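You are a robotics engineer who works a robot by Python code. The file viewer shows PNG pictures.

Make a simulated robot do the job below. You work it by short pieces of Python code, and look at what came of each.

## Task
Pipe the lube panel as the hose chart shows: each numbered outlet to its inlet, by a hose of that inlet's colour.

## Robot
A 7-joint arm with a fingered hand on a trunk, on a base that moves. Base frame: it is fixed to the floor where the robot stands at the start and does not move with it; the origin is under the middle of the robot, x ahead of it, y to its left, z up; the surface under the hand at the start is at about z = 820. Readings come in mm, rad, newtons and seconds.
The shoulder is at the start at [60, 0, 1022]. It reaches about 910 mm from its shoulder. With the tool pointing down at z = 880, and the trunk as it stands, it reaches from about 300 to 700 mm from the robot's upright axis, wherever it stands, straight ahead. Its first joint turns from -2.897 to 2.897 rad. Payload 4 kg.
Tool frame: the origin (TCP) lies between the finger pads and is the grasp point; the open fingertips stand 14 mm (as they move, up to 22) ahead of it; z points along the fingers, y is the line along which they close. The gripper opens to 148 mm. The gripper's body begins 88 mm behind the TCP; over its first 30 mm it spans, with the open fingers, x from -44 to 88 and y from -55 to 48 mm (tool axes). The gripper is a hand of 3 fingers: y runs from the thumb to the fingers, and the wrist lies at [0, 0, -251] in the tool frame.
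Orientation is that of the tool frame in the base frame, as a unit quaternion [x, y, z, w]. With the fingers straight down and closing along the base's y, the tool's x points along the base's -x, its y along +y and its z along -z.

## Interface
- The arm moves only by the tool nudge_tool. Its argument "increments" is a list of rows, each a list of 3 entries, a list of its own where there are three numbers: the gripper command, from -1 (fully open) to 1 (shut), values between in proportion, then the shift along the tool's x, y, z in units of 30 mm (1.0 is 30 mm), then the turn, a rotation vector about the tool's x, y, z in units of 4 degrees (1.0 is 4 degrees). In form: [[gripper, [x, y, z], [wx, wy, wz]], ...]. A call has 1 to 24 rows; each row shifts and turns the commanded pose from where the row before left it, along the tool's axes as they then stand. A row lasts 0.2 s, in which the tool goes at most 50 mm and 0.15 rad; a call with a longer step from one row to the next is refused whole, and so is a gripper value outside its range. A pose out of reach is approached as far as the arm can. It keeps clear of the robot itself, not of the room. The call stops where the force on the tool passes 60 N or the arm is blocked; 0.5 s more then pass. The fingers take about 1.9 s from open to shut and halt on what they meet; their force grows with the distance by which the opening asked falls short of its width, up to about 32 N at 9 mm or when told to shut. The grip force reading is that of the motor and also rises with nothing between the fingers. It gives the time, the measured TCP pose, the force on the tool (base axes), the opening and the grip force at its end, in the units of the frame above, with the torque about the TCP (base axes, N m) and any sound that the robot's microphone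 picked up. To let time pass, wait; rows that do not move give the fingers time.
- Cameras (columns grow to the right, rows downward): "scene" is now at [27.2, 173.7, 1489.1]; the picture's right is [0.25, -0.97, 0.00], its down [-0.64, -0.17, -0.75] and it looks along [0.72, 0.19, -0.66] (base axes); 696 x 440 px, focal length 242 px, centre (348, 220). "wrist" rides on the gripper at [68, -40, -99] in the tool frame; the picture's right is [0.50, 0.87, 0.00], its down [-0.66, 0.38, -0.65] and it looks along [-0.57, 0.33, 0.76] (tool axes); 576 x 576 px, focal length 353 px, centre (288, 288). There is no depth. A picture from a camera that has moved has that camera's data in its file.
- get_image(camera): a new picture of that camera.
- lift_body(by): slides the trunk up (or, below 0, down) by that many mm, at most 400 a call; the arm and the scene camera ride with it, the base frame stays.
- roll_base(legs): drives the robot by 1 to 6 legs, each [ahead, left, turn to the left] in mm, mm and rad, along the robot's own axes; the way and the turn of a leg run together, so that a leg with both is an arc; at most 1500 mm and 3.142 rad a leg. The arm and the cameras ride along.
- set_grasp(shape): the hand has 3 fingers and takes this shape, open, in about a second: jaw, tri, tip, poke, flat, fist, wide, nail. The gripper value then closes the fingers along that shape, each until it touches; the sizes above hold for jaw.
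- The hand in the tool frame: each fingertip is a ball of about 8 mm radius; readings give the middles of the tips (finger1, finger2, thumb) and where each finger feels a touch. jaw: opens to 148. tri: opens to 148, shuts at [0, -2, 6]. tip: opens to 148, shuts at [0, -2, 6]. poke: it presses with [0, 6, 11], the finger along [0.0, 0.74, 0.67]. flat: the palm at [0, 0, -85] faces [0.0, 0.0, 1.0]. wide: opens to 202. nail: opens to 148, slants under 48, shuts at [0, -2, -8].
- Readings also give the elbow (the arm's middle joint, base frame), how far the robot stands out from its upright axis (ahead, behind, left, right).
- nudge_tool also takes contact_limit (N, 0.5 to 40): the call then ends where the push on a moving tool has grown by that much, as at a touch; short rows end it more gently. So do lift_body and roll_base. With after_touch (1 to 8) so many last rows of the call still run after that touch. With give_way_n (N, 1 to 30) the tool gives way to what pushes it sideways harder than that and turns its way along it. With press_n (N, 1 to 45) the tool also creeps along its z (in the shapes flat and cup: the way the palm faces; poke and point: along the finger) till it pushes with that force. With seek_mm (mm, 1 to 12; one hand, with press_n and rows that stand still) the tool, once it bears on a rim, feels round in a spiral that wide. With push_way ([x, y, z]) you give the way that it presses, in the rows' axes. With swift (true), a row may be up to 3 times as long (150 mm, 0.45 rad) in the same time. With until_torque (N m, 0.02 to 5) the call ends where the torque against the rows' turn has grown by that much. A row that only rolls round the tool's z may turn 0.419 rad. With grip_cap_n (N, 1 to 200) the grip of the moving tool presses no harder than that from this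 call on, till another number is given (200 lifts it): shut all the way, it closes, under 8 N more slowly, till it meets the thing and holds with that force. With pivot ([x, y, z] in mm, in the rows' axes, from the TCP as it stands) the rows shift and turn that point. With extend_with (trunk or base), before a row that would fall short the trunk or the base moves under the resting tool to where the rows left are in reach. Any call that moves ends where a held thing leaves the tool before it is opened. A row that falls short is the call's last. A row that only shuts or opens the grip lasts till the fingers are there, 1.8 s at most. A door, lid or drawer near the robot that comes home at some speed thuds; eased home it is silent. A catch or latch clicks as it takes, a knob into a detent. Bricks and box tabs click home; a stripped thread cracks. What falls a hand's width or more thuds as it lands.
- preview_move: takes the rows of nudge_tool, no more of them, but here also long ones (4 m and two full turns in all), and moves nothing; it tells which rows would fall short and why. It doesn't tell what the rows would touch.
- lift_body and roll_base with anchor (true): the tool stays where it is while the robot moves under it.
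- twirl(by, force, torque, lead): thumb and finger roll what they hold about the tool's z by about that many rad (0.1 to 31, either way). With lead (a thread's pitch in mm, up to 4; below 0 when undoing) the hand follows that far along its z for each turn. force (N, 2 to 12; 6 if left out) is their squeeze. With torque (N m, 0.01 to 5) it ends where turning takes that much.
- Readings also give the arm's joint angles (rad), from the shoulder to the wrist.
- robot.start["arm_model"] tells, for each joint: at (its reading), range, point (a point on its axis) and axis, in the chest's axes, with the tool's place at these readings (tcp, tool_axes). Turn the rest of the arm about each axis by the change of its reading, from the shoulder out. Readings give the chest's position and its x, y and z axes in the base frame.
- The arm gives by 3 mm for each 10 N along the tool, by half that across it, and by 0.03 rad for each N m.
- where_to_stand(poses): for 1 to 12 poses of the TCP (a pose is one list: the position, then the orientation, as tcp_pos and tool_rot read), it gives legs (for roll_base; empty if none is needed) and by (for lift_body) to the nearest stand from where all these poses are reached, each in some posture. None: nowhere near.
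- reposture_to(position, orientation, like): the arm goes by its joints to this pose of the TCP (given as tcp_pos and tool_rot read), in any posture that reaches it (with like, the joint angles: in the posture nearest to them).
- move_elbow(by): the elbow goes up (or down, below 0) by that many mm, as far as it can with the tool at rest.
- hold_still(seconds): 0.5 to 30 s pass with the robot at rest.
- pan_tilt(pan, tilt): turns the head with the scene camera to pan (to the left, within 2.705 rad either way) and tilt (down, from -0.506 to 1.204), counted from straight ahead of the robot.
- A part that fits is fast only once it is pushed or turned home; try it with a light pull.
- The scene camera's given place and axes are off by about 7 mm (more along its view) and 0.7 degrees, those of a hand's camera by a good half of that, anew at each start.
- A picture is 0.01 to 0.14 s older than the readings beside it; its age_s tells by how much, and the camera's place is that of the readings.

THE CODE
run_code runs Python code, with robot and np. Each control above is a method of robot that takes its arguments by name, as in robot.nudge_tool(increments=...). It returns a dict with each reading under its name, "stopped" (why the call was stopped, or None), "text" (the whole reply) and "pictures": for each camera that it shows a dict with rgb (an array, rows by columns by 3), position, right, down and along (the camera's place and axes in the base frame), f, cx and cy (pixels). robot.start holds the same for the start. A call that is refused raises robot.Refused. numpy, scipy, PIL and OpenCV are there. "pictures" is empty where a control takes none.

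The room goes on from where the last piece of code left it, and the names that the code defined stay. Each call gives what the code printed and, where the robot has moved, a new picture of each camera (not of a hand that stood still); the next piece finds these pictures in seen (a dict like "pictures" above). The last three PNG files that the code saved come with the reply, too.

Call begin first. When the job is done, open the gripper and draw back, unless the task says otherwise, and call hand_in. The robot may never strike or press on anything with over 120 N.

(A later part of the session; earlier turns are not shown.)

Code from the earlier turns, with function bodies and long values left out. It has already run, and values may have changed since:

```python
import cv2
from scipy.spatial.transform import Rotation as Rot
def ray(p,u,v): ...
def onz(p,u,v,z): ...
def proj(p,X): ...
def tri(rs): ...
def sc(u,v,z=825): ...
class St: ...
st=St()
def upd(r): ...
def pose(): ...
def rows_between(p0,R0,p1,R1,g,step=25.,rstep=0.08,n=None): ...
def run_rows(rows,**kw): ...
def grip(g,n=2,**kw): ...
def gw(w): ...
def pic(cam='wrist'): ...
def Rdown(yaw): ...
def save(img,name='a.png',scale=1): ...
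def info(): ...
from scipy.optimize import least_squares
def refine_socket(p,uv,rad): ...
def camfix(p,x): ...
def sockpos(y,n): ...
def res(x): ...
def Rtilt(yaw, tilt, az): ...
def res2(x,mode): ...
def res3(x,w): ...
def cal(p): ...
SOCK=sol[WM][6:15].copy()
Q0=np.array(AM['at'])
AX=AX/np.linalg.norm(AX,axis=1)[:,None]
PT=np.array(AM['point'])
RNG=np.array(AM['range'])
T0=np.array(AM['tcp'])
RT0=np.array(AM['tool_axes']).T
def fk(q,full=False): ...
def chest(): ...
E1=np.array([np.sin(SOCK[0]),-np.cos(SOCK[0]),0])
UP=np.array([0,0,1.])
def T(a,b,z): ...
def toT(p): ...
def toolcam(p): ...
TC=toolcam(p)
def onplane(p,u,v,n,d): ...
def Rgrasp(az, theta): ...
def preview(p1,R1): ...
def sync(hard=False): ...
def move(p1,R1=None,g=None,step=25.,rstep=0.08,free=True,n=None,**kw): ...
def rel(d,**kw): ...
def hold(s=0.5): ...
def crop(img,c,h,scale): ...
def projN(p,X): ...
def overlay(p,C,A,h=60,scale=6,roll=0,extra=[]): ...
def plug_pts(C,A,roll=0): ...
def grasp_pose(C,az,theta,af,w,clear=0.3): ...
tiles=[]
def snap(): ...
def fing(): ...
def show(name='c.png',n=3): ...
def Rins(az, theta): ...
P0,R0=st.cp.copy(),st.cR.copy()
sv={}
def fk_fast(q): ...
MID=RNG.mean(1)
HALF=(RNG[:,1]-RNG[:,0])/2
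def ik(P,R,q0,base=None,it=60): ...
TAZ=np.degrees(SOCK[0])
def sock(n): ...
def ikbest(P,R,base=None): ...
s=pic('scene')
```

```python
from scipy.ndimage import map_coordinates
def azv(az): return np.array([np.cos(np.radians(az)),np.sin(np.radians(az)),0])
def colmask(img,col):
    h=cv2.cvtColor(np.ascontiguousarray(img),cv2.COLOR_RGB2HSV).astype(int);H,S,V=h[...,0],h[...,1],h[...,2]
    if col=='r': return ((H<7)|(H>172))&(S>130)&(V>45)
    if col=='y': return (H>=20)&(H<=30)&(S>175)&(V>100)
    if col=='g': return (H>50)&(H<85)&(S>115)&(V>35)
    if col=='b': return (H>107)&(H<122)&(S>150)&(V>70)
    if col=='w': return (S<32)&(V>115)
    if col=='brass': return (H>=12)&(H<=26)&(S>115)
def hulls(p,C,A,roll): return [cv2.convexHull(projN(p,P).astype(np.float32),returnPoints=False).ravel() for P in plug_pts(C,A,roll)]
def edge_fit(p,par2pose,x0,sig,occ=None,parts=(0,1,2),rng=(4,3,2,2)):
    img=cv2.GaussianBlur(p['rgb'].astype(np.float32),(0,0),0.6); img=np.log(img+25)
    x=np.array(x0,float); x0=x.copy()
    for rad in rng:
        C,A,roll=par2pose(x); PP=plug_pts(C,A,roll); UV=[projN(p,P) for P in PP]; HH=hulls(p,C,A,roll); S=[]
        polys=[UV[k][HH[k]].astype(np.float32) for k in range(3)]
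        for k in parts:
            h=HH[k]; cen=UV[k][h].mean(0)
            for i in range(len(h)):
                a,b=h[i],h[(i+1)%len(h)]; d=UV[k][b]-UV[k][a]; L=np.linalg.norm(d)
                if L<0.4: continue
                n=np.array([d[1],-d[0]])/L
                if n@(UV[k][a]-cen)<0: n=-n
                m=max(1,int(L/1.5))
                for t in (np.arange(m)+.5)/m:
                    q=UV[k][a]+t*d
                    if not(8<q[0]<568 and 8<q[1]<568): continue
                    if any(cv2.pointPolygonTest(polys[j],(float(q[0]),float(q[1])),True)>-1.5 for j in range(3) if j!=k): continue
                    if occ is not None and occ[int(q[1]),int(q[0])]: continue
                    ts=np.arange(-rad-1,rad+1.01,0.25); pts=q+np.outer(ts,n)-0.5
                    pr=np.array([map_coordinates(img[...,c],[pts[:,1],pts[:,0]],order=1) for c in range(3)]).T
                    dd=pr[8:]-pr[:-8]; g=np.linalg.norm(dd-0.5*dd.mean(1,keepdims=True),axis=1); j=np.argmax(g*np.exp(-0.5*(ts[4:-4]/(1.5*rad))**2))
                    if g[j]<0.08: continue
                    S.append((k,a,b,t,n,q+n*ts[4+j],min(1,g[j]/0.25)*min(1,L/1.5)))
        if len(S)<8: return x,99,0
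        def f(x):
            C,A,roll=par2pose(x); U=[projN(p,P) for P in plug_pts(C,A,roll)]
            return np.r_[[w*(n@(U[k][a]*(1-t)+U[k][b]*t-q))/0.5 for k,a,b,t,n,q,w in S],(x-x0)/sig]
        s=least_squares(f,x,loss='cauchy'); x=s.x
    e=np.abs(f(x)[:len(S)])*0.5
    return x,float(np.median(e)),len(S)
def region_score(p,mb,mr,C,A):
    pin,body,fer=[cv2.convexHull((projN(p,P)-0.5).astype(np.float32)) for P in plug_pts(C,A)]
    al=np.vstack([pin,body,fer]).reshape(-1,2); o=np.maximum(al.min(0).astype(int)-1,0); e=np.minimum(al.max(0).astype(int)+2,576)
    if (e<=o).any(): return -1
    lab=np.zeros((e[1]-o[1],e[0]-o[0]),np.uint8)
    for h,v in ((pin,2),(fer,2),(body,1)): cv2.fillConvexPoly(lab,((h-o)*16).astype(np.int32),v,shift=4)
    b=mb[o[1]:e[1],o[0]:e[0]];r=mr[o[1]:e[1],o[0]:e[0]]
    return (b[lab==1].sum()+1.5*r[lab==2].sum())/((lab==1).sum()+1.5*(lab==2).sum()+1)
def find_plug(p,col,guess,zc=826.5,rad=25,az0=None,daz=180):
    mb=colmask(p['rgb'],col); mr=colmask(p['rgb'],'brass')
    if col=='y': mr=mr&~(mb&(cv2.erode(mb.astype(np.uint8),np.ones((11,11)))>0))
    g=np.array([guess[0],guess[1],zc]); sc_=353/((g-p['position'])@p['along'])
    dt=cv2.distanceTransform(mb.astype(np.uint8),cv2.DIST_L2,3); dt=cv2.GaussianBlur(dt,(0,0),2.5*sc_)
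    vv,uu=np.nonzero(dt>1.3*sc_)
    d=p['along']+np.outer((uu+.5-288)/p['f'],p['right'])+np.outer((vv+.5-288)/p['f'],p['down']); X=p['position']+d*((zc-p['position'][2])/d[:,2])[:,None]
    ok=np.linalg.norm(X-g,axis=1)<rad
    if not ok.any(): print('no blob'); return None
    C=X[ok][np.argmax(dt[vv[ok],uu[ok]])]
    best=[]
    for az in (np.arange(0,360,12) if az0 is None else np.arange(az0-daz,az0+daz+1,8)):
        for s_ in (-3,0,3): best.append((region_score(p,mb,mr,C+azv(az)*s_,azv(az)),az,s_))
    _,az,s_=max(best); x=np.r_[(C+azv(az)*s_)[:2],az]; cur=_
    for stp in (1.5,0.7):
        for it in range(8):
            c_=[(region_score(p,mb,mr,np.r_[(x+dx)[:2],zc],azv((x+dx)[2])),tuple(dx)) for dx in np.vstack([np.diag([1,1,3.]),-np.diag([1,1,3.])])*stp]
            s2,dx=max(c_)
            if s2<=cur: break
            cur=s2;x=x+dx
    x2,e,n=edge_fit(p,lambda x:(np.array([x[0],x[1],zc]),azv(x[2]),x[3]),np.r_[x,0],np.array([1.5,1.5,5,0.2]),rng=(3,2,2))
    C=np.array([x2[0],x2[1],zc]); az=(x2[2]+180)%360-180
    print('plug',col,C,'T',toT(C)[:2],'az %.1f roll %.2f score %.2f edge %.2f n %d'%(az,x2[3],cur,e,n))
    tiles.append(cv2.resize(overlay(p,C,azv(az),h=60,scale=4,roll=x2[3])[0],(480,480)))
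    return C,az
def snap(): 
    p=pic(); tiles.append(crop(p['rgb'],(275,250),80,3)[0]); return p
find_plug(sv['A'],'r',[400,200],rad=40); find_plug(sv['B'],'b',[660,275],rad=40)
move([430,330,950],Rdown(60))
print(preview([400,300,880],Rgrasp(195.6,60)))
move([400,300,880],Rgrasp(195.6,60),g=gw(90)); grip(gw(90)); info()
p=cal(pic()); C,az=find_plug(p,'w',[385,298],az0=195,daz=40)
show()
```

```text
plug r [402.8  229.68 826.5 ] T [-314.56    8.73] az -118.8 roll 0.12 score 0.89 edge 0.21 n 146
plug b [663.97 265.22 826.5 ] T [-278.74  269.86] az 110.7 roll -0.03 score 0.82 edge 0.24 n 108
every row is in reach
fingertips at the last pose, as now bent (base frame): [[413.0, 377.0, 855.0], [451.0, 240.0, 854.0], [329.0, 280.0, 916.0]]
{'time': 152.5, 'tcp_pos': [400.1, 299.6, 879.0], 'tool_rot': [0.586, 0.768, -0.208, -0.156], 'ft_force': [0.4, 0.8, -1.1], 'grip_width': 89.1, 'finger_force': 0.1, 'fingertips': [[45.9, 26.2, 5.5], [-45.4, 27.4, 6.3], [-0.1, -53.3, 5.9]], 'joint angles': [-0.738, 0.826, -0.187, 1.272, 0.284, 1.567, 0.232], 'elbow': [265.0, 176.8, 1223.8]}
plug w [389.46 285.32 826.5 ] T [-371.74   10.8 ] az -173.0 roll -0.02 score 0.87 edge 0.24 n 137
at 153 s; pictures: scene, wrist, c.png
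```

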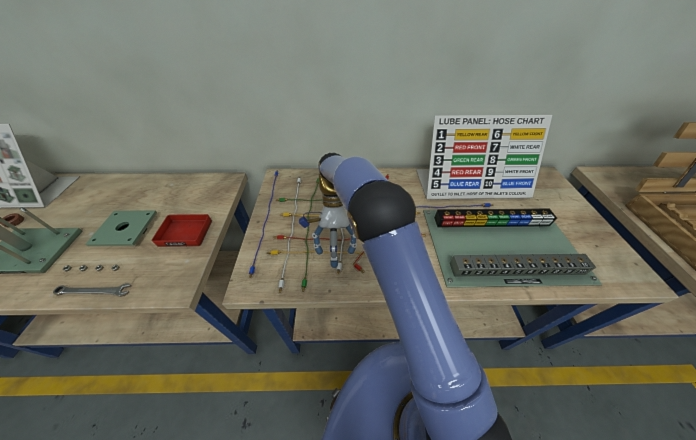

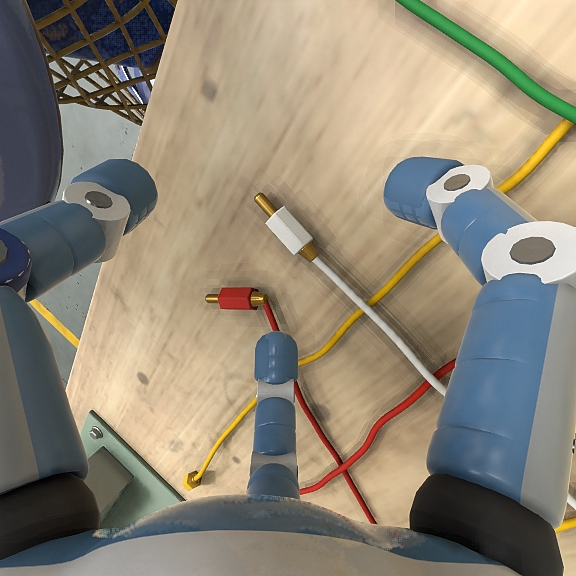

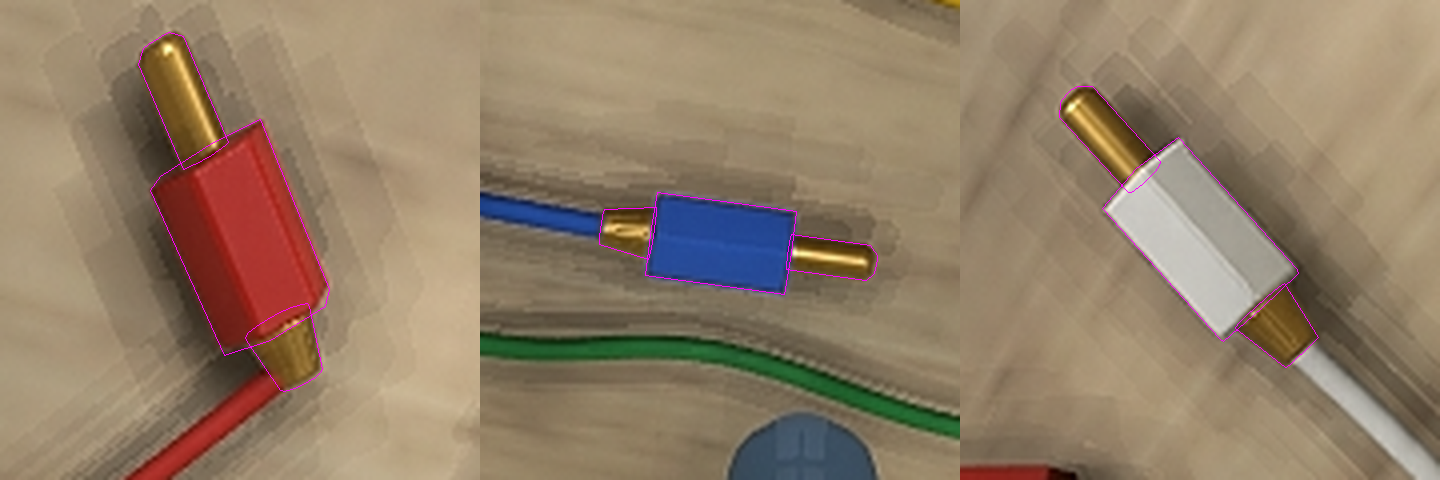

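```python
_upd=upd
def upd(r):
    st.r=r
    if r.get('stopped'): print('STOPPED:',r['stopped'][:110])
    for l in r['text'].split('\n'):
        if l.startswith('touch:') or l.startswith('stopped'): continue
        if any(w in l.lower() for w in ['sound','click','thud','heard','short','slid','left the','seek','sank','felt']): print('  >>',l)
    return r
def fing():
    r=st.r; print('  w',r['grip_width'],'F',r['finger_force'],r['fingertips'],'touch',r.get('touch'),'ft',r['ft_force'],r['tcp_pos'])
def picc():
    # picture with the camera placed by my filtered pose
    p=pic(); q=dict(p); q['position']=st.cp+st.cR@TC['position']
    for k in ('right','down','along'): q[k]=st.cR@TC[k]
    return q
def approach(col,C,az,theta,af=-6.5,w=27):
    P,R=grasp_pose(C,az,theta,af,w)
    move(P+UP*22,R,g=gw(w),step=12); grip(gw(w),n=1); sync()
    move(P+UP*6,step=6); hold(); sync()
    C,az=find_plug(picc(),col,C,zc=C[2],rad=10,az0=az,daz=16)
    P,R=grasp_pose(C,az,theta,af,w)
    move(P+UP*2.5,R,step=4,free=False)
    move(P-UP*2.5,step=1,contact_limit=2,free=False); print('  contact dz',st.cp[2]-P[2]); snap()
    return C,az
def close(ws=(18,11)):
    for w in ws: grip(gw(w))
    fing(); snap()
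C,az=approach('w',C,az,42)
close()
rel([0,0,15],step=4); fing(); snap()
show(n=4)
```

```text
plug w [388.83 285.58 826.5 ] T [-372.15   10.26] az -172.9 roll -0.06 score 0.62 edge 0.29 n 140
STOPPED: stopped in row 5: the force on the tool changed by as much as was asked; the commanded pose now lies on the ro
  contact dz -0.6893767184044464
  w 16.5 F 20.2 [[10.9, 1.8, 3.3], [-11.1, 2.1, 3.0], [0.1, -3.4, -1.1]] touch [[6.0, 3.7, 7.8], [-5.8, 3.9, 8.2], None] ft [-0.6, -0.2, -0.1] [393.3, 287.6, 839.5]
  w 15.8 F 19.1 [[10.9, 1.8, 3.3], [-11.1, 2.1, 3.0], [0.3, -4.6, -0.4]] touch [[6.3, 2.8, 8.4], [-5.3, 3.7, 8.1], None] ft [0.0, 0.1, -0.2] [393.7, 287.2, 855.3]
at 162 s; pictures: scene, wrist, c.png
```

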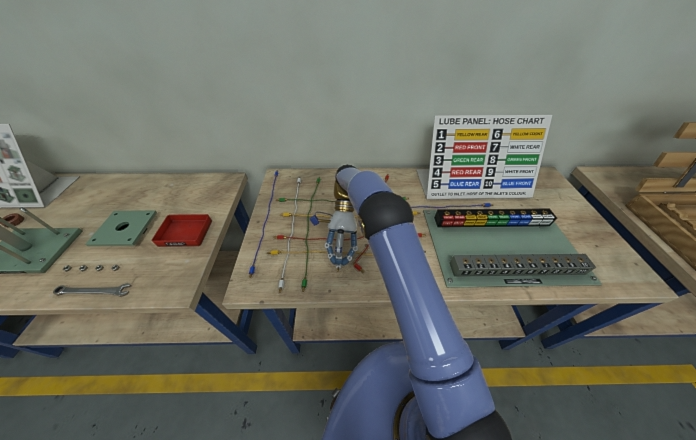

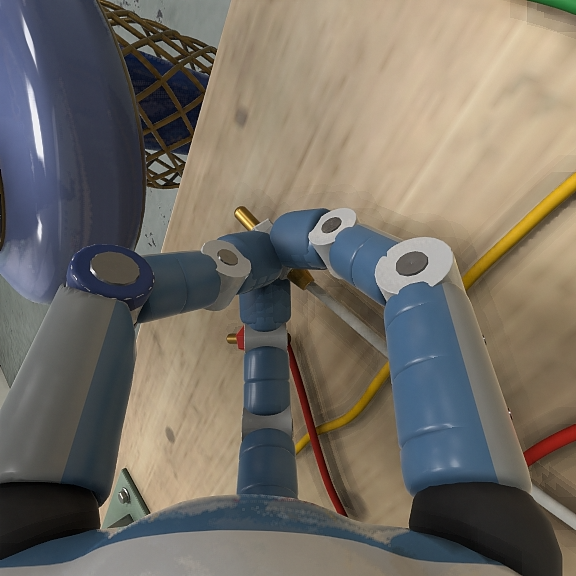

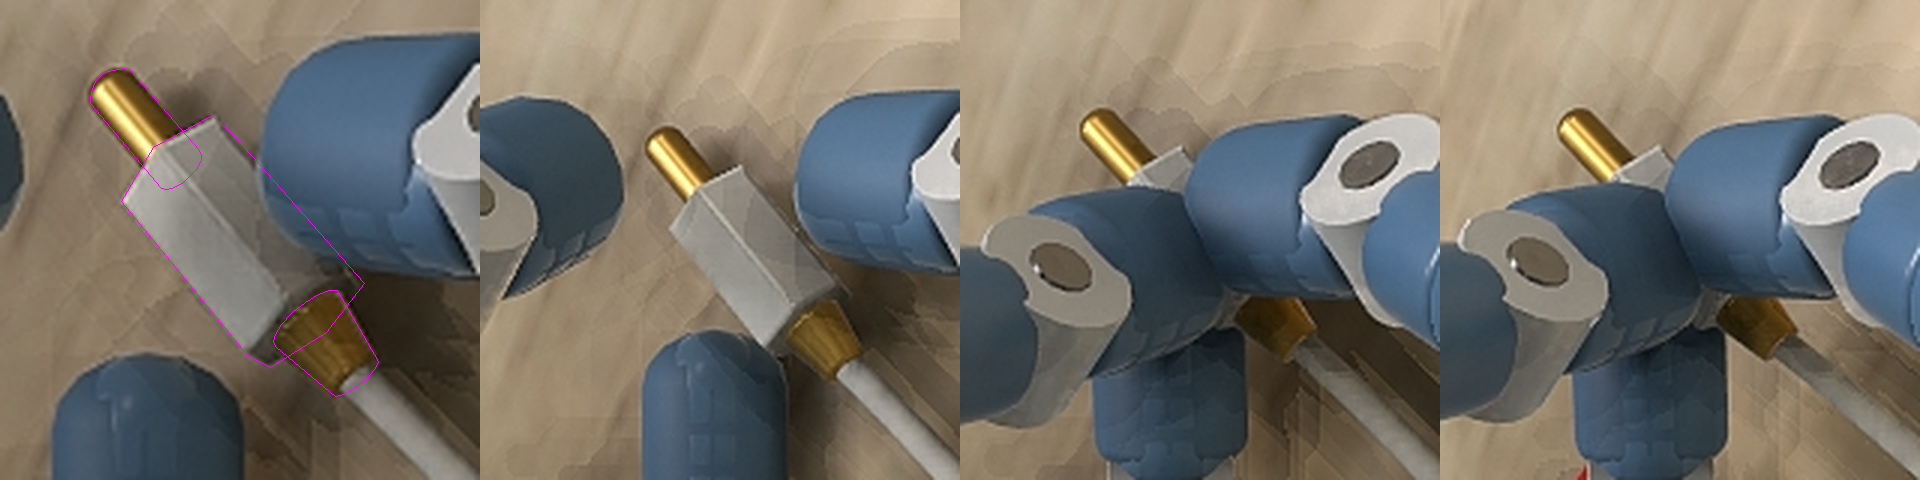

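```python
def fingermask(img):
    h=cv2.cvtColor(np.ascontiguousarray(img),cv2.COLOR_RGB2HSV).astype(int)
    m=(h[...,0]>95)&(h[...,0]<112)&(h[...,1]>60)&(h[...,1]<175)
    m=cv2.morphologyEx(m.astype(np.uint8),cv2.MORPH_OPEN,np.ones((3,3)))
    return cv2.dilate(m,np.ones((7,7)))>0
def hp(x):
    th,ps=np.radians(x[3]),np.radians(x[4])
    A=np.array([np.sin(ps),-np.sin(th)*np.cos(ps),np.cos(th)*np.cos(ps)])
    return np.array(x[:3]),A,np.pi/2
def inhand(theta,p=None,x0=None):
    if p is None: p=pic()
    q=dict(TC);q['rgb']=p['rgb']; occ=fingermask(p['rgb']); out=[]
    mr=colmask(p['rgb'],'brass')
    cand=[]
    for th in theta+np.arange(-8,8.1,2):
        for s_ in np.arange(1,10.1,1):
            for h_ in (-1.5,0,1.5):
                A=hp([0,0,0,th,0])[1]; N=np.array([0,A[2],-A[1]]); C=np.array([0,3.3,7.9])+A*s_+N*h_
                pts=np.array([C+A*t for t in (13,16,19,22,24,-13,-15,-18)]); uv=projN(q,pts).astype(int)
                out_=projN(q,np.array([C+A*27,C+A*28.5])).astype(int)
                gb=cv2.GaussianBlur(mr.astype(np.float32),(0,0),3) if not cand else gb
                cand.append((gb[uv[:,1],uv[:,0]].sum()-2*gb[out_[:,1],out_[:,0]].sum(),tuple(C),th))
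    _,C,th=max(cand)
    if x0 is None: x0=np.r_[C,th,0]
    x,e,n=edge_fit(q,hp,x0,np.array([0.3,3,3,8,1.0]),occ=occ,parts=(0,2),rng=(4,3,2,2))
    C,A,_=hp(x); st.tip=C+25*A; st.A=A; st.hx=x
    print('inhand',x,'tip',st.tip,'edge %.2f n %d'%(e,n))
    tiles.append(overlay(q,C,A,h=60,scale=4,roll=np.pi/2)[0])
    return x
grip(gw(5)); fing(); inhand(42)
grip(1.0); fing(); inhand(42)
show()
```

```text
w 16.7 F 32.0 [[10.9, 1.8, 3.3], [-9.5, 1.8, 2.9], [-0.1, -2.8, -0.7]] touch [[5.5, 3.9, 8.3], [-6.3, 4.8, 8.9], [0.8, -1.8, 4.8]] ft [0.3, -0.1, -0.7] [393.7, 287.2, 855.1]
inhand [-0.01  1.22 13.31 46.63 -0.74] tip [ -0.34 -16.95  30.48] edge 0.47 n 59
  w 16.8 F 31.4 [[9.8, 1.9, 2.3], [-9.5, 1.8, 2.9], [0.0, -1.4, -2.0]] touch [[6.1, 3.4, 9.1], [-6.3, 4.0, 8.6], [0.6, -1.0, 4.0]] ft [-0.4, 0.2, 0.7] [393.7, 287.2, 855.1]
inhand [ 0.07  0.95 12.14 50.89 -1.63] tip [ -0.64 -18.44  27.9 ] edge 0.23 n 63
at 163 s; pictures: scene, wrist, c.png
```

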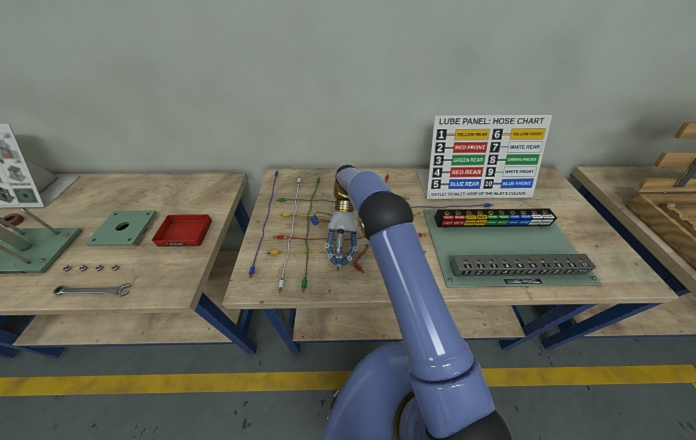

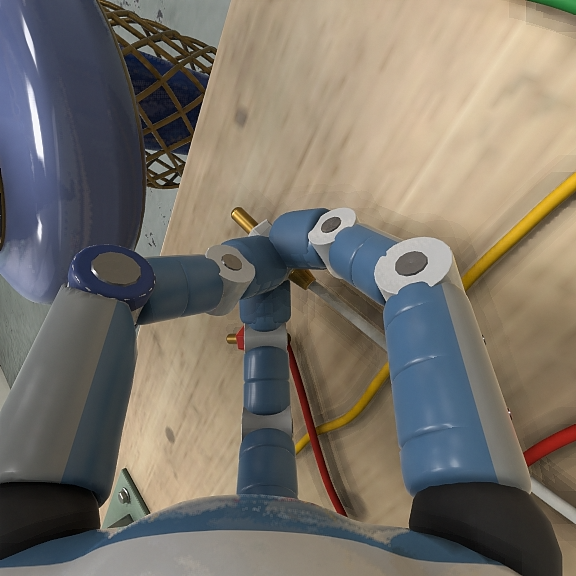

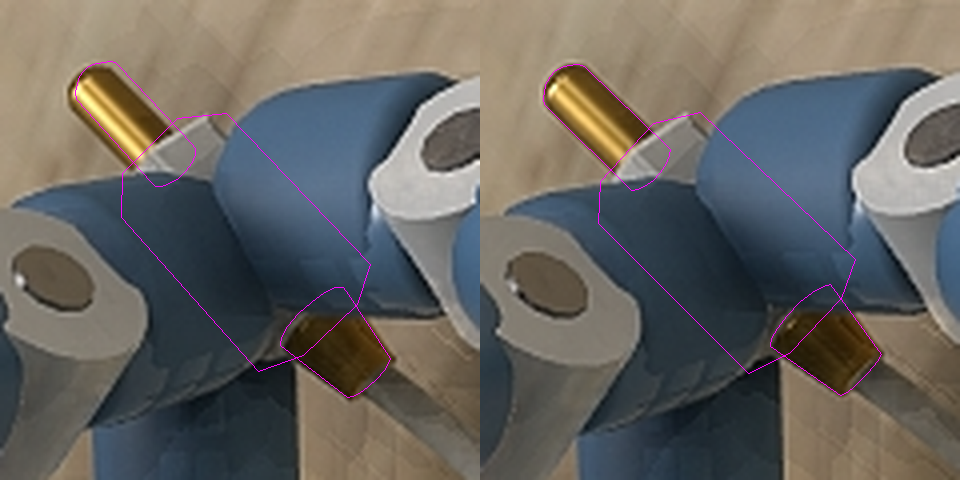

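```python
def prev_path(wps):
    p0,R0=st.cp,st.cR; rows=[]; n=max(1,24//len(wps))
    for p1,R1 in wps:
        p1=np.array(p1,float); rows+=rows_between(p0,R0,p1,R1,st.g,n=n); p0,R0=p1,R1
    t=robot.preview_move(increments=rows)['text']
    ok=t.startswith('every row is in reach')
    if not ok: print('PREVIEW (%d rows each):'%n,t)
    return ok
def path(wps,step=15,rstep=0.07,**kw):
    if not prev_path(wps): raise RuntimeError('not in reach')
    for p1,R1 in wps:
        r=move(p1,R1,step=step,rstep=rstep,**kw)
        if r['stopped'] or np.linalg.norm(st.cp-p1)>6: raise RuntimeError('stopped or short')
    print('at',toT(st.cp),'q',st.r['joint angles'],'w',st.r['grip_width'],'F',st.r['finger_force'],'ft',st.r['ft_force'])
def trunk(z,**kw):
    by=z-st.r['chest position'][2]
    if abs(by)>3: upd(robot.lift_body(by=float(by),**kw)); sync(True)
def scene(name='b.png',box=(200,60,660,330),s=3):
    p=pic('scene'); save(p['rgb'][box[1]:box[3],box[0]:box[2]],name,s); return p
path([(T(-372,40,930),Rgrasp(187,60))])
trunk(1130)
path([(T(-372,200,1120),Rgrasp(187,110)),(T(-360,290,1240),Rgrasp(187,130))])
upd(robot.pan_tilt(pan=0.255,tilt=0.75))
```

```text
at [-371.88   40.3   930.  ] q [-0.674, 0.771, -0.188, 1.206, 0.323, 1.669, 0.33] w 16.1 F 31.8 ft [-0.4, 0.5, 0.6]
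STOPPED: stopped in row 11: the held thing left the tool; the commanded pose is now the measured one
  >> heard: thud
Traceback (most recent call last):
  File "code24", line 23, in <module>
    path([(T(-372,200,1120),Rgrasp(187,110)),(T(-360,290,1240),Rgrasp(187,130))])
    ~~~~^^^^^^^^^^^^^^^^^^^^^^^^^^^^^^^^^^^^^^^^^^^^^^^^^^^^^^^^^^^^^^^^^^^^^^^^^
  File "code24", line 14, in path
    if r['stopped'] or np.linalg.norm(st.cp-p1)>6: raise RuntimeError('stopped or short')
                                                   ^^^^^^^^^^^^^^^^^^^^^^^^^^^^^^^^^^^^^^
RuntimeError: stopped or short
at 173 s; pictures: scene, wrist
```

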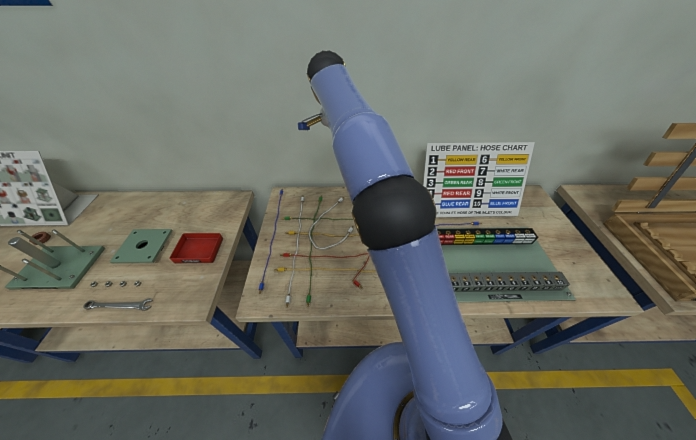

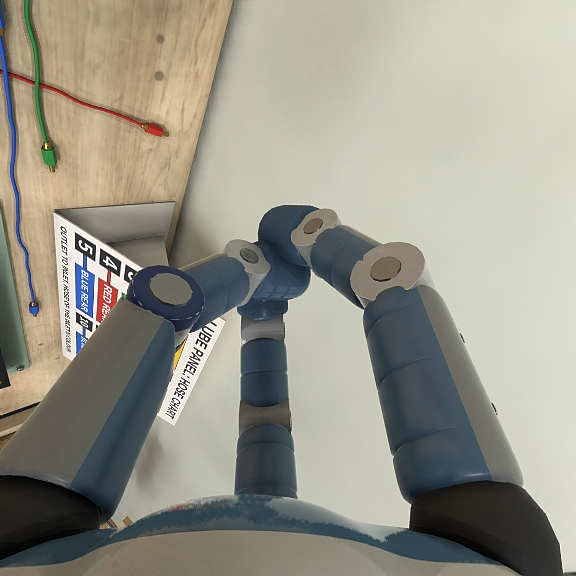

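```python
sync(True)
move(T(-300,150,1100),Rgrasp(187,90),g=-1)
move(T(-300,170,960),Rtilt(0,15,210))
p=cal(pic()); save(p['rgb'],'c.png',1.5)
move(T(0,60,1050),Rdown(0))
s=scene(box=(220,150,480,330),s=5)
```

```text
at 184 s; pictures: scene, wrist, c.png, b.png
```

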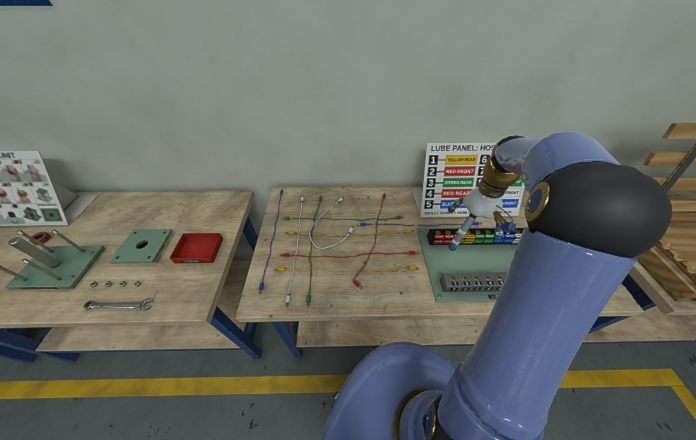

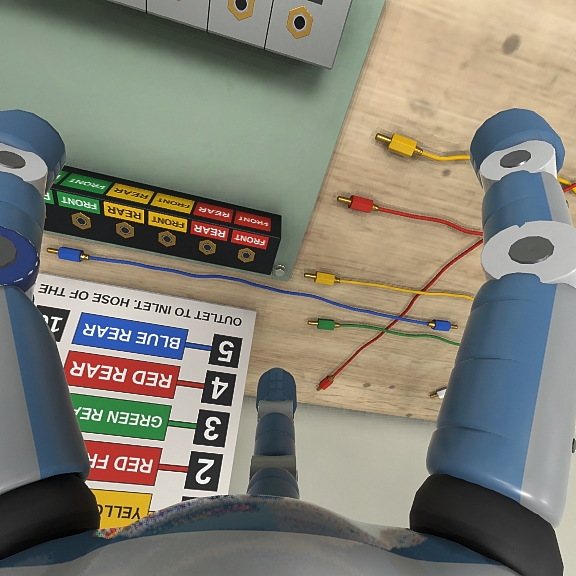

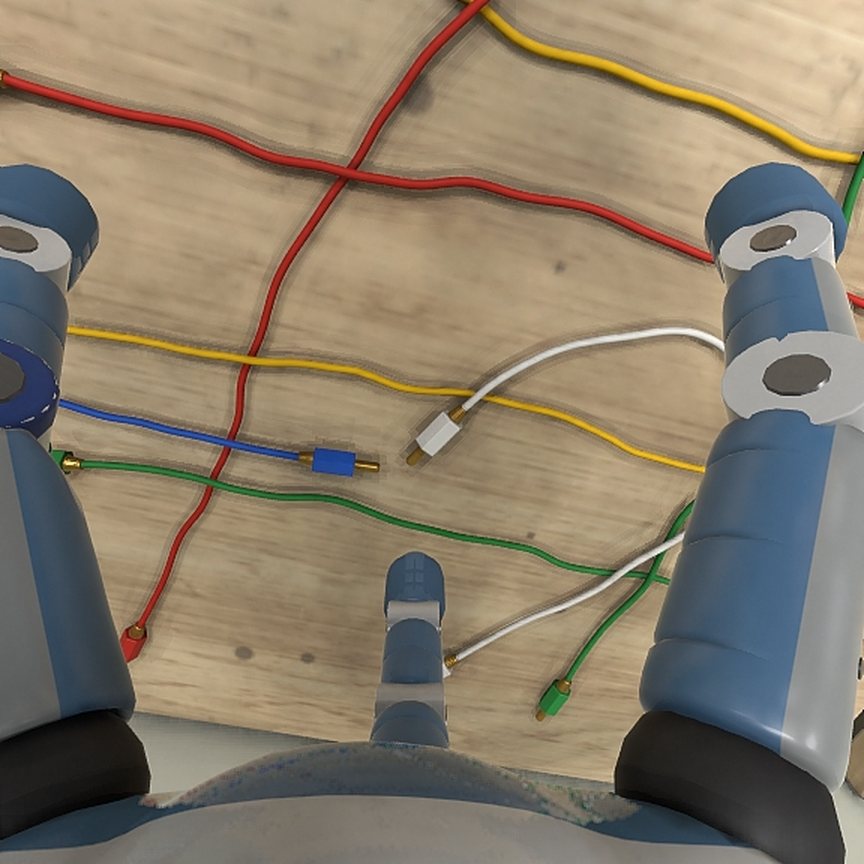

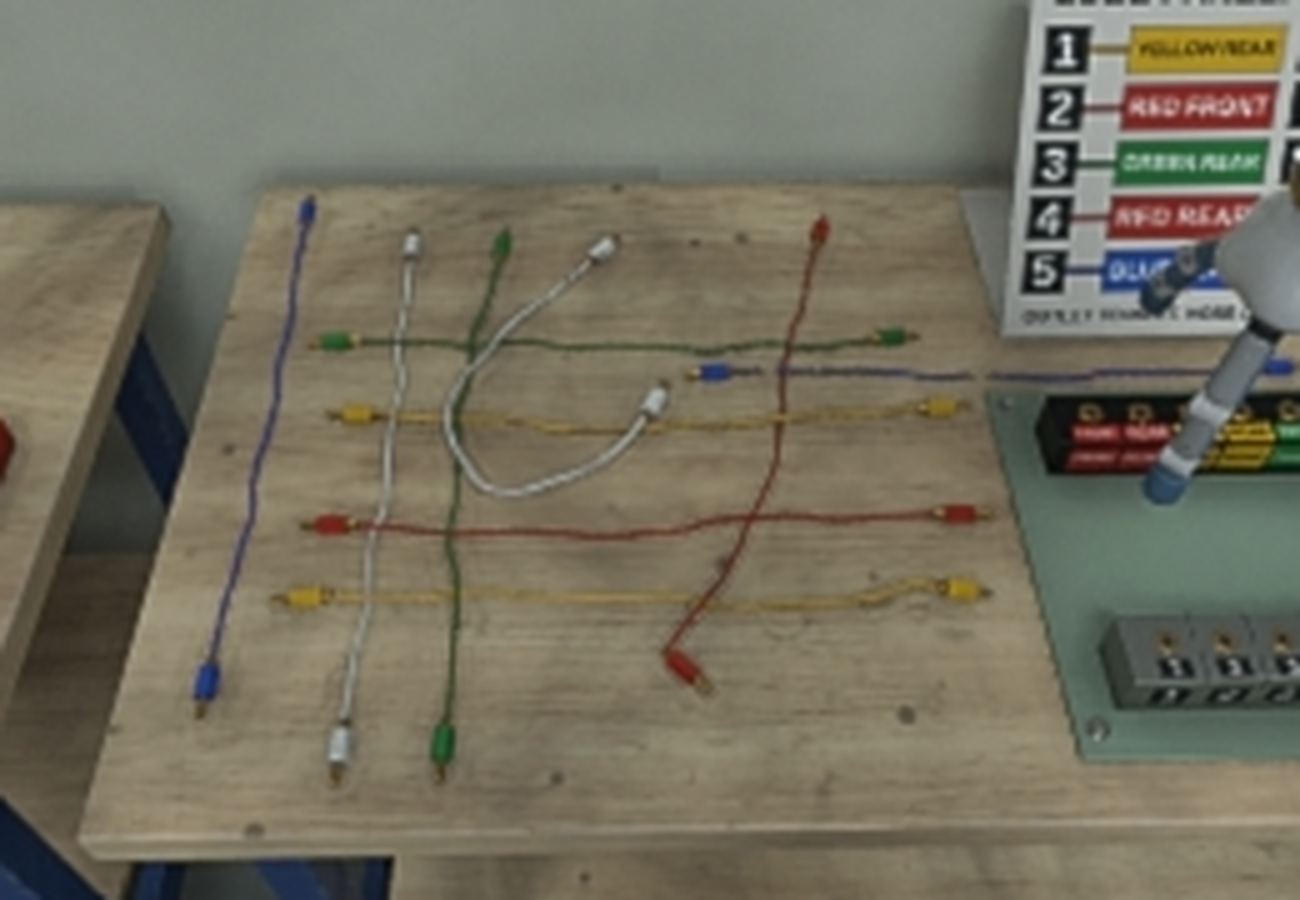

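```python
def look_plug(col,guess,az,theta=60,zc=826.5,daz=180,h=55,rad=30):
    g=np.array([guess[0],guess[1],zc])
    path([(g+UP*h-azv(az)*8,Rgrasp(az,theta))],step=25,rstep=0.1); grip(gw(80),n=1); hold(); sync()
    return find_plug(picc(),col,g,zc=zc,rad=rad,az0=az if daz<180 else None,daz=daz)
def normals():
    r=st.r; out=[]
    for c,t in zip(r['fingertips'],r.get('touch') or [None]*3):
        out.append(None if t is None else np.round(np.array(t)-c,1).tolist())
    return out
st.g=gw(80)
C,az=look_plug('y',[510,58],-80)
C,az=approach('y',C,az,50)
for cap in (3,6,10,15):
    grip(1.0,n=3,grip_cap_n=cap); print(cap); fing(); snap()
show(n=4)
```

```text
at [-128.43   66.69  881.14] q [-0.597, 0.78, -0.234, 1.798, -0.496, 0.78, -0.934] w 80.2 F 0.1 ft [0.5, 0.0, -0.2]
plug y [512.71  51.88 826.5 ] T [-113.79   66.91] az 97.9 roll 0.04 score 0.85 edge 0.30 n 125
no blob
Traceback (most recent call last):
  File "code26", line 13, in <module>
    C,az=approach('y',C,az,50)
         ~~~~~~~~^^^^^^^^^^^^^
  File "code22", line 21, in approach
    C,az=find_plug(picc(),col,C,zc=C[2],rad=10,az0=az,daz=16)
    ^^^^
TypeError: cannot unpack non-iterable NoneType object
at 198 s; pictures: scene, wrist
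```

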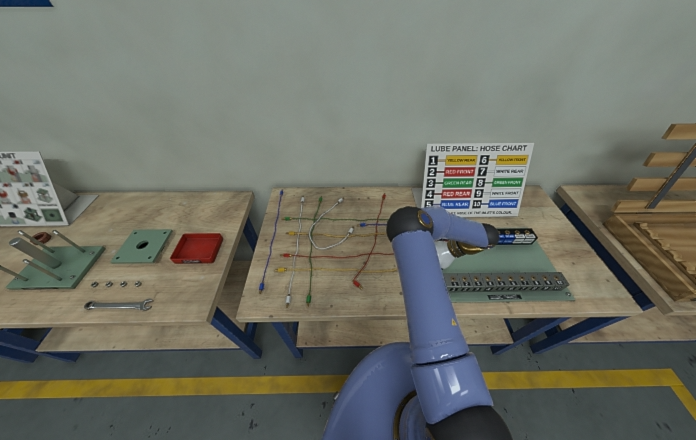

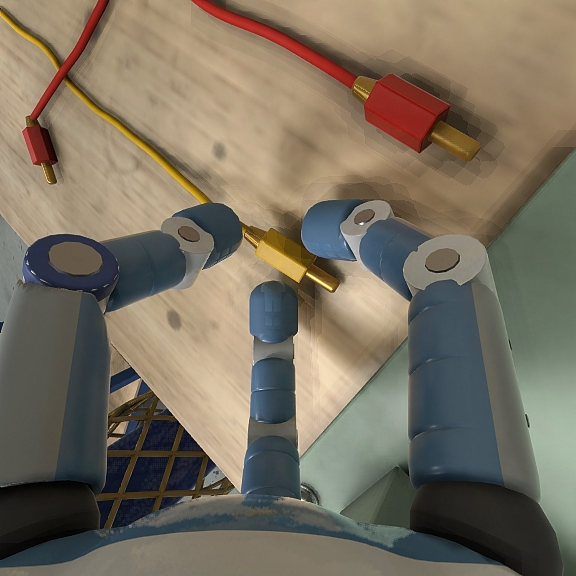

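```python
info(); print(toT(st.cp))
rel([0,0,90],step=15)
def colmask(img,col):
    h=cv2.cvtColor(np.ascontiguousarray(img),cv2.COLOR_RGB2HSV).astype(int);H,S,V=h[...,0],h[...,1],h[...,2]
    if col=='r': return ((H<7)|(H>172))&(S>120)&(V>45)
    if col=='y': return (H>=20)&(H<=30)&(S>135)&(V>100)
    if col=='g': return (H>50)&(H<85)&(S>110)&(V>35)
    if col=='b': return (H>108)&(H<122)&(S>135)&(V>70)
    if col=='w': return (S<34)&(V>105)
    if col=='brass': return (H>=12)&(H<=26)&(S>115)
_rs=region_score
def region_score(p,mb,mr,C,A):
    s=_rs(p,mb,mr,C,A)
    uv=np.clip(projN(p,np.array([C+A*t for t in (28,30,32,34)])).astype(int),2,573)
    m=(mb|mr) if False else None
    pen=np.mean([(mb[v-2:v+3,u-2:u+3]|mr[v-2:v+3,u-2:u+3]).mean() for u,v in uv])
    return s-0.3*pen
def refit(p,C,az):
    zc=C[2]; occ=fingermask(p['rgb']) 
    x2,e,n=edge_fit(p,lambda x:(np.array([x[0],x[1],zc]),azv(x[2]),x[3]),np.r_[C[:2],az,0],np.array([2,2,4,0.2]),occ=occ,rng=(6,4,3,2))
    C2=np.array([x2[0],x2[1],zc]); print('  refit',C2-C,'daz %.1f edge %.2f n %d'%(x2[2]-az,e,n))
    tiles.append(overlay(p,C2,azv(x2[2]),h=60,scale=4,roll=x2[3])[0])
    if e>0.6 or n<40 or np.linalg.norm(C2-C)>4: raise RuntimeError('bad refit')
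    return C2,x2[2]
def approach(col,C,az,theta,af=-6.5,w=27):
    P,R=grasp_pose(C,az,theta,af,w)
    if np.degrees(Rot.from_matrix(st.cR.T@R).magnitude())>50: raise RuntimeError('turn too big')
    path([(P+UP*22,R)],step=12); grip(gw(w),n=1); sync()
    move(P+UP*5,step=6); hold(); sync()
    C,az=refit(picc(),C,az)
    P,R=grasp_pose(C,az,theta,af,w)
    move(P+UP*2.5,R,step=4,free=False)
    move(P-UP*2.5,step=1,contact_limit=2,free=False); print('  contact dz %.1f'%(st.cp[2]-P[2]))
    return C,az
tiles.clear()
path([(T(-120,60,950),Rgrasp(10,80)),(T(-120,60,950),Rgrasp(-80,65))],step=25,rstep=0.1)
C,az=look_plug('y',[510,58],-80,daz=40)
show()
```

```text
{'time': 197.6, 'tcp_pos': [513.8, 48.7, 845.0], 'tool_rot': [0.937, 0.066, -0.025, -0.342], 'ft_force': [0.2, -0.5, -1.1], 'grip_width': 27.7, 'finger_force': 0.0, 'fingertips': [[18.8, 10.8, 5.6], [-18.1, 9.7, 5.4], [-0.2, -21.0, 6.1]], 'joint angles': [-0.464, 1.33, -1.044, 1.665, -1.567, -1.702, -2.833], 'elbow': [369.1, 120.0, 1196.8]}
[-110.28   66.65  845.65]
at [-120.26   59.97  949.98] q [-1.262, 1.515, -1.655, 1.843, -1.969, -1.337, 0.836] w 27.7 F 0.0 ft [-0.2, 0.1, 0.1]
at [-128.53   67.07  881.28] q [-1.297, 1.688, -1.566, 1.794, -1.876, -1.272, 0.958] w 27.7 F 0.0 ft [0.2, -0.8, 0.0]
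plug y [512.14  51.77 826.5 ] T [-113.84   66.33] az -82.2 roll -0.06 score 0.85 edge 0.24 n 120
at 209 s; pictures: scene, wrist, c.png
```

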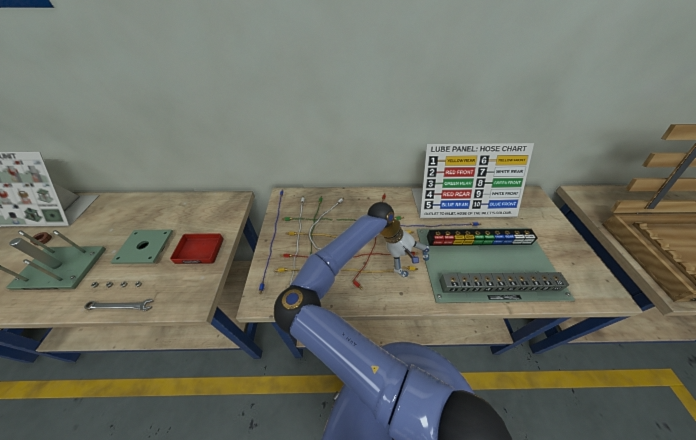

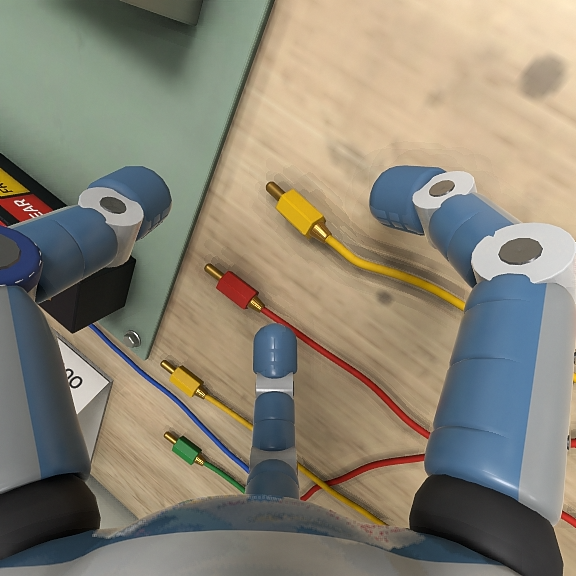

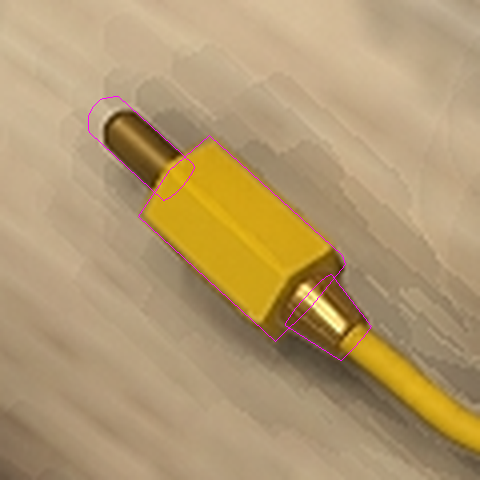

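```python
def quat(R): return Rot.from_matrix(R).as_quat().tolist()
def repost(P,R,j7=None):
    c=chest()[0]; j1=-np.arctan2(P[1]-c[1],P[0]-c[0]); out=[]
    for j in ((-2.2,0,2.2) if j7 is None else (j7,)):
        q,e,m=ik(P,R,[j1,0.6,0,1.5,0,1.0,j]); out.append((e>1,q[5]<0,abs(q[4])>1.8,abs(q[6]),q))
    q=sorted(out,key=lambda x:x[:4])[0][-1]
    upd(robot.reposture_to(position=list(map(float,P)),orientation=quat(R),like=q.tolist())); sync(True); print('repost',q,st.r['joint angles'])
rel([0,0,200],step=25)
repost(T(-130,60,1080),Rgrasp(-82,80))
C,az=look_plug('y',[512,52],-82,daz=40)
C,az=approach('y',C,az,50)
for cap in (3,6,10,15):
    grip(1.0,n=3,grip_cap_n=cap); print(cap); fing(); snap()
show(n=3)
```

```text
repost [-0.14  0.33  0.13  1.71 -0.24  1.14 -1.34] [-0.168, 0.328, 0.099, 1.703, -0.23, 1.143, -1.346]
at [-121.83   67.78  881.25] q [-0.421, 0.77, -0.028, 1.773, -0.654, 0.862, -0.813] w 79.7 F 0.1 ft [-0.1, 0.8, -0.2]
plug y [510.78  51.95 826.5 ] T [-114.38   65.06] az -81.5 roll -0.08 score 0.86 edge 0.24 n 123
at [-117.9    65.61  862.63] q [-0.545, 0.881, -0.105, 1.733, -0.742, 0.927, -0.674] w 79.7 F 0.1 ft [-0.8, 0.0, -0.4]
  refit [ 1.17 -0.44  0.  ] daz -3.5 edge 0.33 n 122
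STOPPED: stopped in row 5: the force on the tool changed by as much as was asked; the commanded pose now lies on the ro
  contact dz 0.0
3
  w 9.7 F 3.1 [[13.0, 6.4, 5.5], [-13.5, 6.1, 6.5], [-0.2, -8.7, 5.6]] touch [[6.8, 6.1, 5.1], [-6.9, 7.6, 8.0], [1.1, -3.4, 8.5]] ft [-0.6, 0.5, 0.1] [513.1, 55.5, 840.3]
6
  w 9.4 F 4.6 [[13.0, 6.4, 5.5], [-13.5, 6.0, 4.3], [-0.4, -7.5, 5.3]] touch [[8.5, 5.1, 5.3], [-7.0, 8.0, 7.2], [1.3, -3.3, 8.8]] ft [-0.1, 0.4, 1.2] [513.2, 55.4, 840.4]
10
  w 8.5 F 7.2 [[13.2, 6.2, 6.3], [-11.6, 6.3, 5.1], [-0.4, -7.5, 5.3]] touch [[8.4, 4.9, 4.9], [-7.0, 6.7, 5.8], [1.4, -2.7, 8.1]] ft [1.5, -0.6, -0.3] [513.2, 55.4, 840.4]
15
  w 8.2 F 10.2 [[13.2, 6.2, 6.3], [-11.6, 6.3, 5.1], [0.2, -6.5, 4.7]] touch [[7.9, 4.5, 4.8], [-6.0, 7.5, 6.2], [0.2, -2.5, 8.5]] ft [-0.1, -0.2, 1.8] [513.1, 55.4, 840.4]
at 229 s; pictures: scene, wrist, c.png
```

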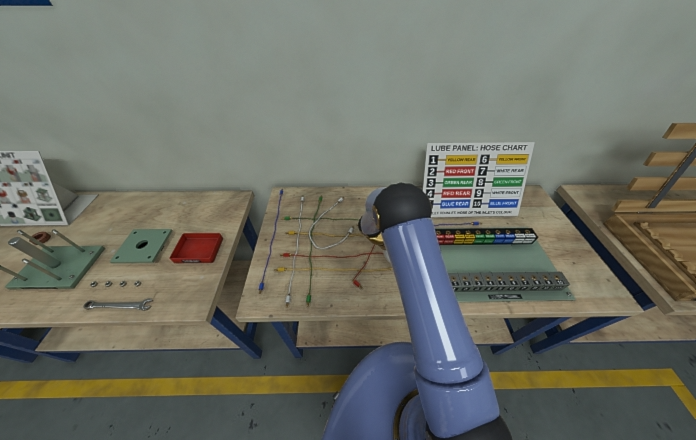

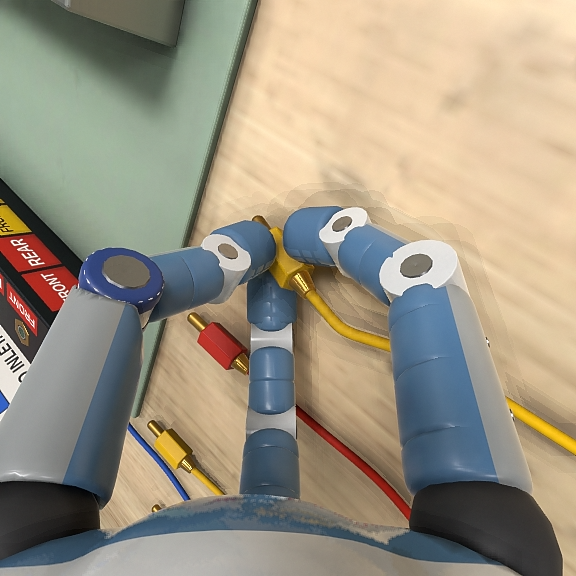

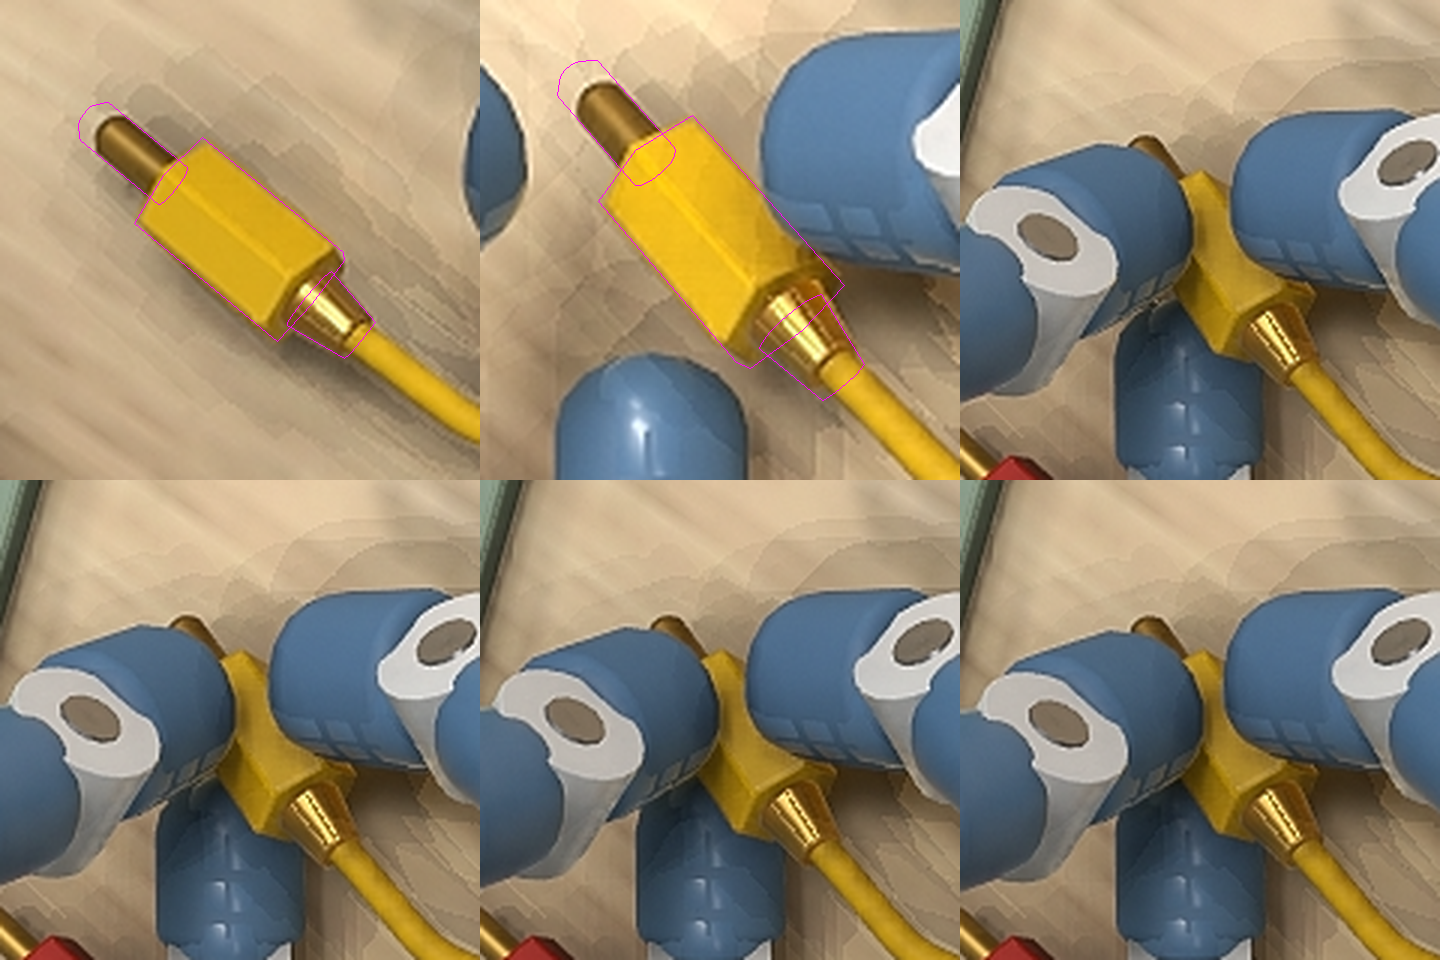

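```python
rel([0,0,12],step=3); fing(); snap()
hold(15); fing(); snap()
grip(1.0,n=3,grip_cap_n=22); fing(); snap()
hold(15); fing(); snap()
grip(1.0,n=3,grip_cap_n=32); fing(); snap()
hold(15); fing(); snap()
show(n=3)
```

```text
w 8.3 F 10.7 [[13.2, 6.2, 6.3], [-10.6, 5.8, 4.7], [0.2, -6.5, 4.7]] touch [[8.0, 4.9, 4.9], [-5.5, 6.9, 6.1], [2.2, -1.8, 7.2]] ft [0.2, -0.7, 0.1] [511.7, 55.3, 852.4]
  w 7.6 F 10.6 [[13.2, 6.2, 6.3], [-10.6, 5.8, 4.7], [0.2, -6.5, 4.7]] touch [[8.2, 5.1, 4.3], [-6.4, 6.7, 6.8], [2.3, -2.2, 8.2]] ft [0.2, 0.0, -0.9] [511.6, 55.4, 852.3]
  w 8.3 F 14.7 [[13.2, 5.8, 4.6], [-10.6, 5.8, 4.7], [-0.6, -5.5, 3.9]] touch [[7.6, 4.7, 5.5], [-5.6, 6.4, 4.9], [2.2, -1.2, 7.3]] ft [-0.1, 0.5, -0.6] [511.6, 55.3, 852.3]
  w 8.1 F 15.5 [[12.3, 6.4, 5.1], [-10.6, 5.8, 4.7], [0.5, -5.7, 4.6]] touch [[8.3, 5.0, 4.9], [-6.2, 7.4, 5.3], [2.2, -2.0, 7.4]] ft [-0.1, 0.3, 0.1] [511.6, 55.4, 852.3]
  w 8.6 F 22.9 [[12.3, 6.4, 5.1], [-10.5, 6.5, 3.5], [0.3, -4.7, 3.6]] touch [[8.5, 4.4, 4.6], [-5.9, 6.5, 5.5], [0.7, -1.1, 5.9]] ft [-0.4, -0.1, 0.5] [511.6, 55.4, 852.3]
  w 8.1 F 22.3 [[12.3, 6.4, 5.1], [-10.5, 6.5, 3.5], [0.7, -5.9, 4.4]] touch [[7.7, 5.0, 3.7], [-6.5, 5.8, 4.9], [2.3, -1.0, 6.0]] ft [-0.1, 0.1, -0.2] [511.6, 55.3, 852.3]
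at 277 s; pictures: scene, wrist, c.png
```

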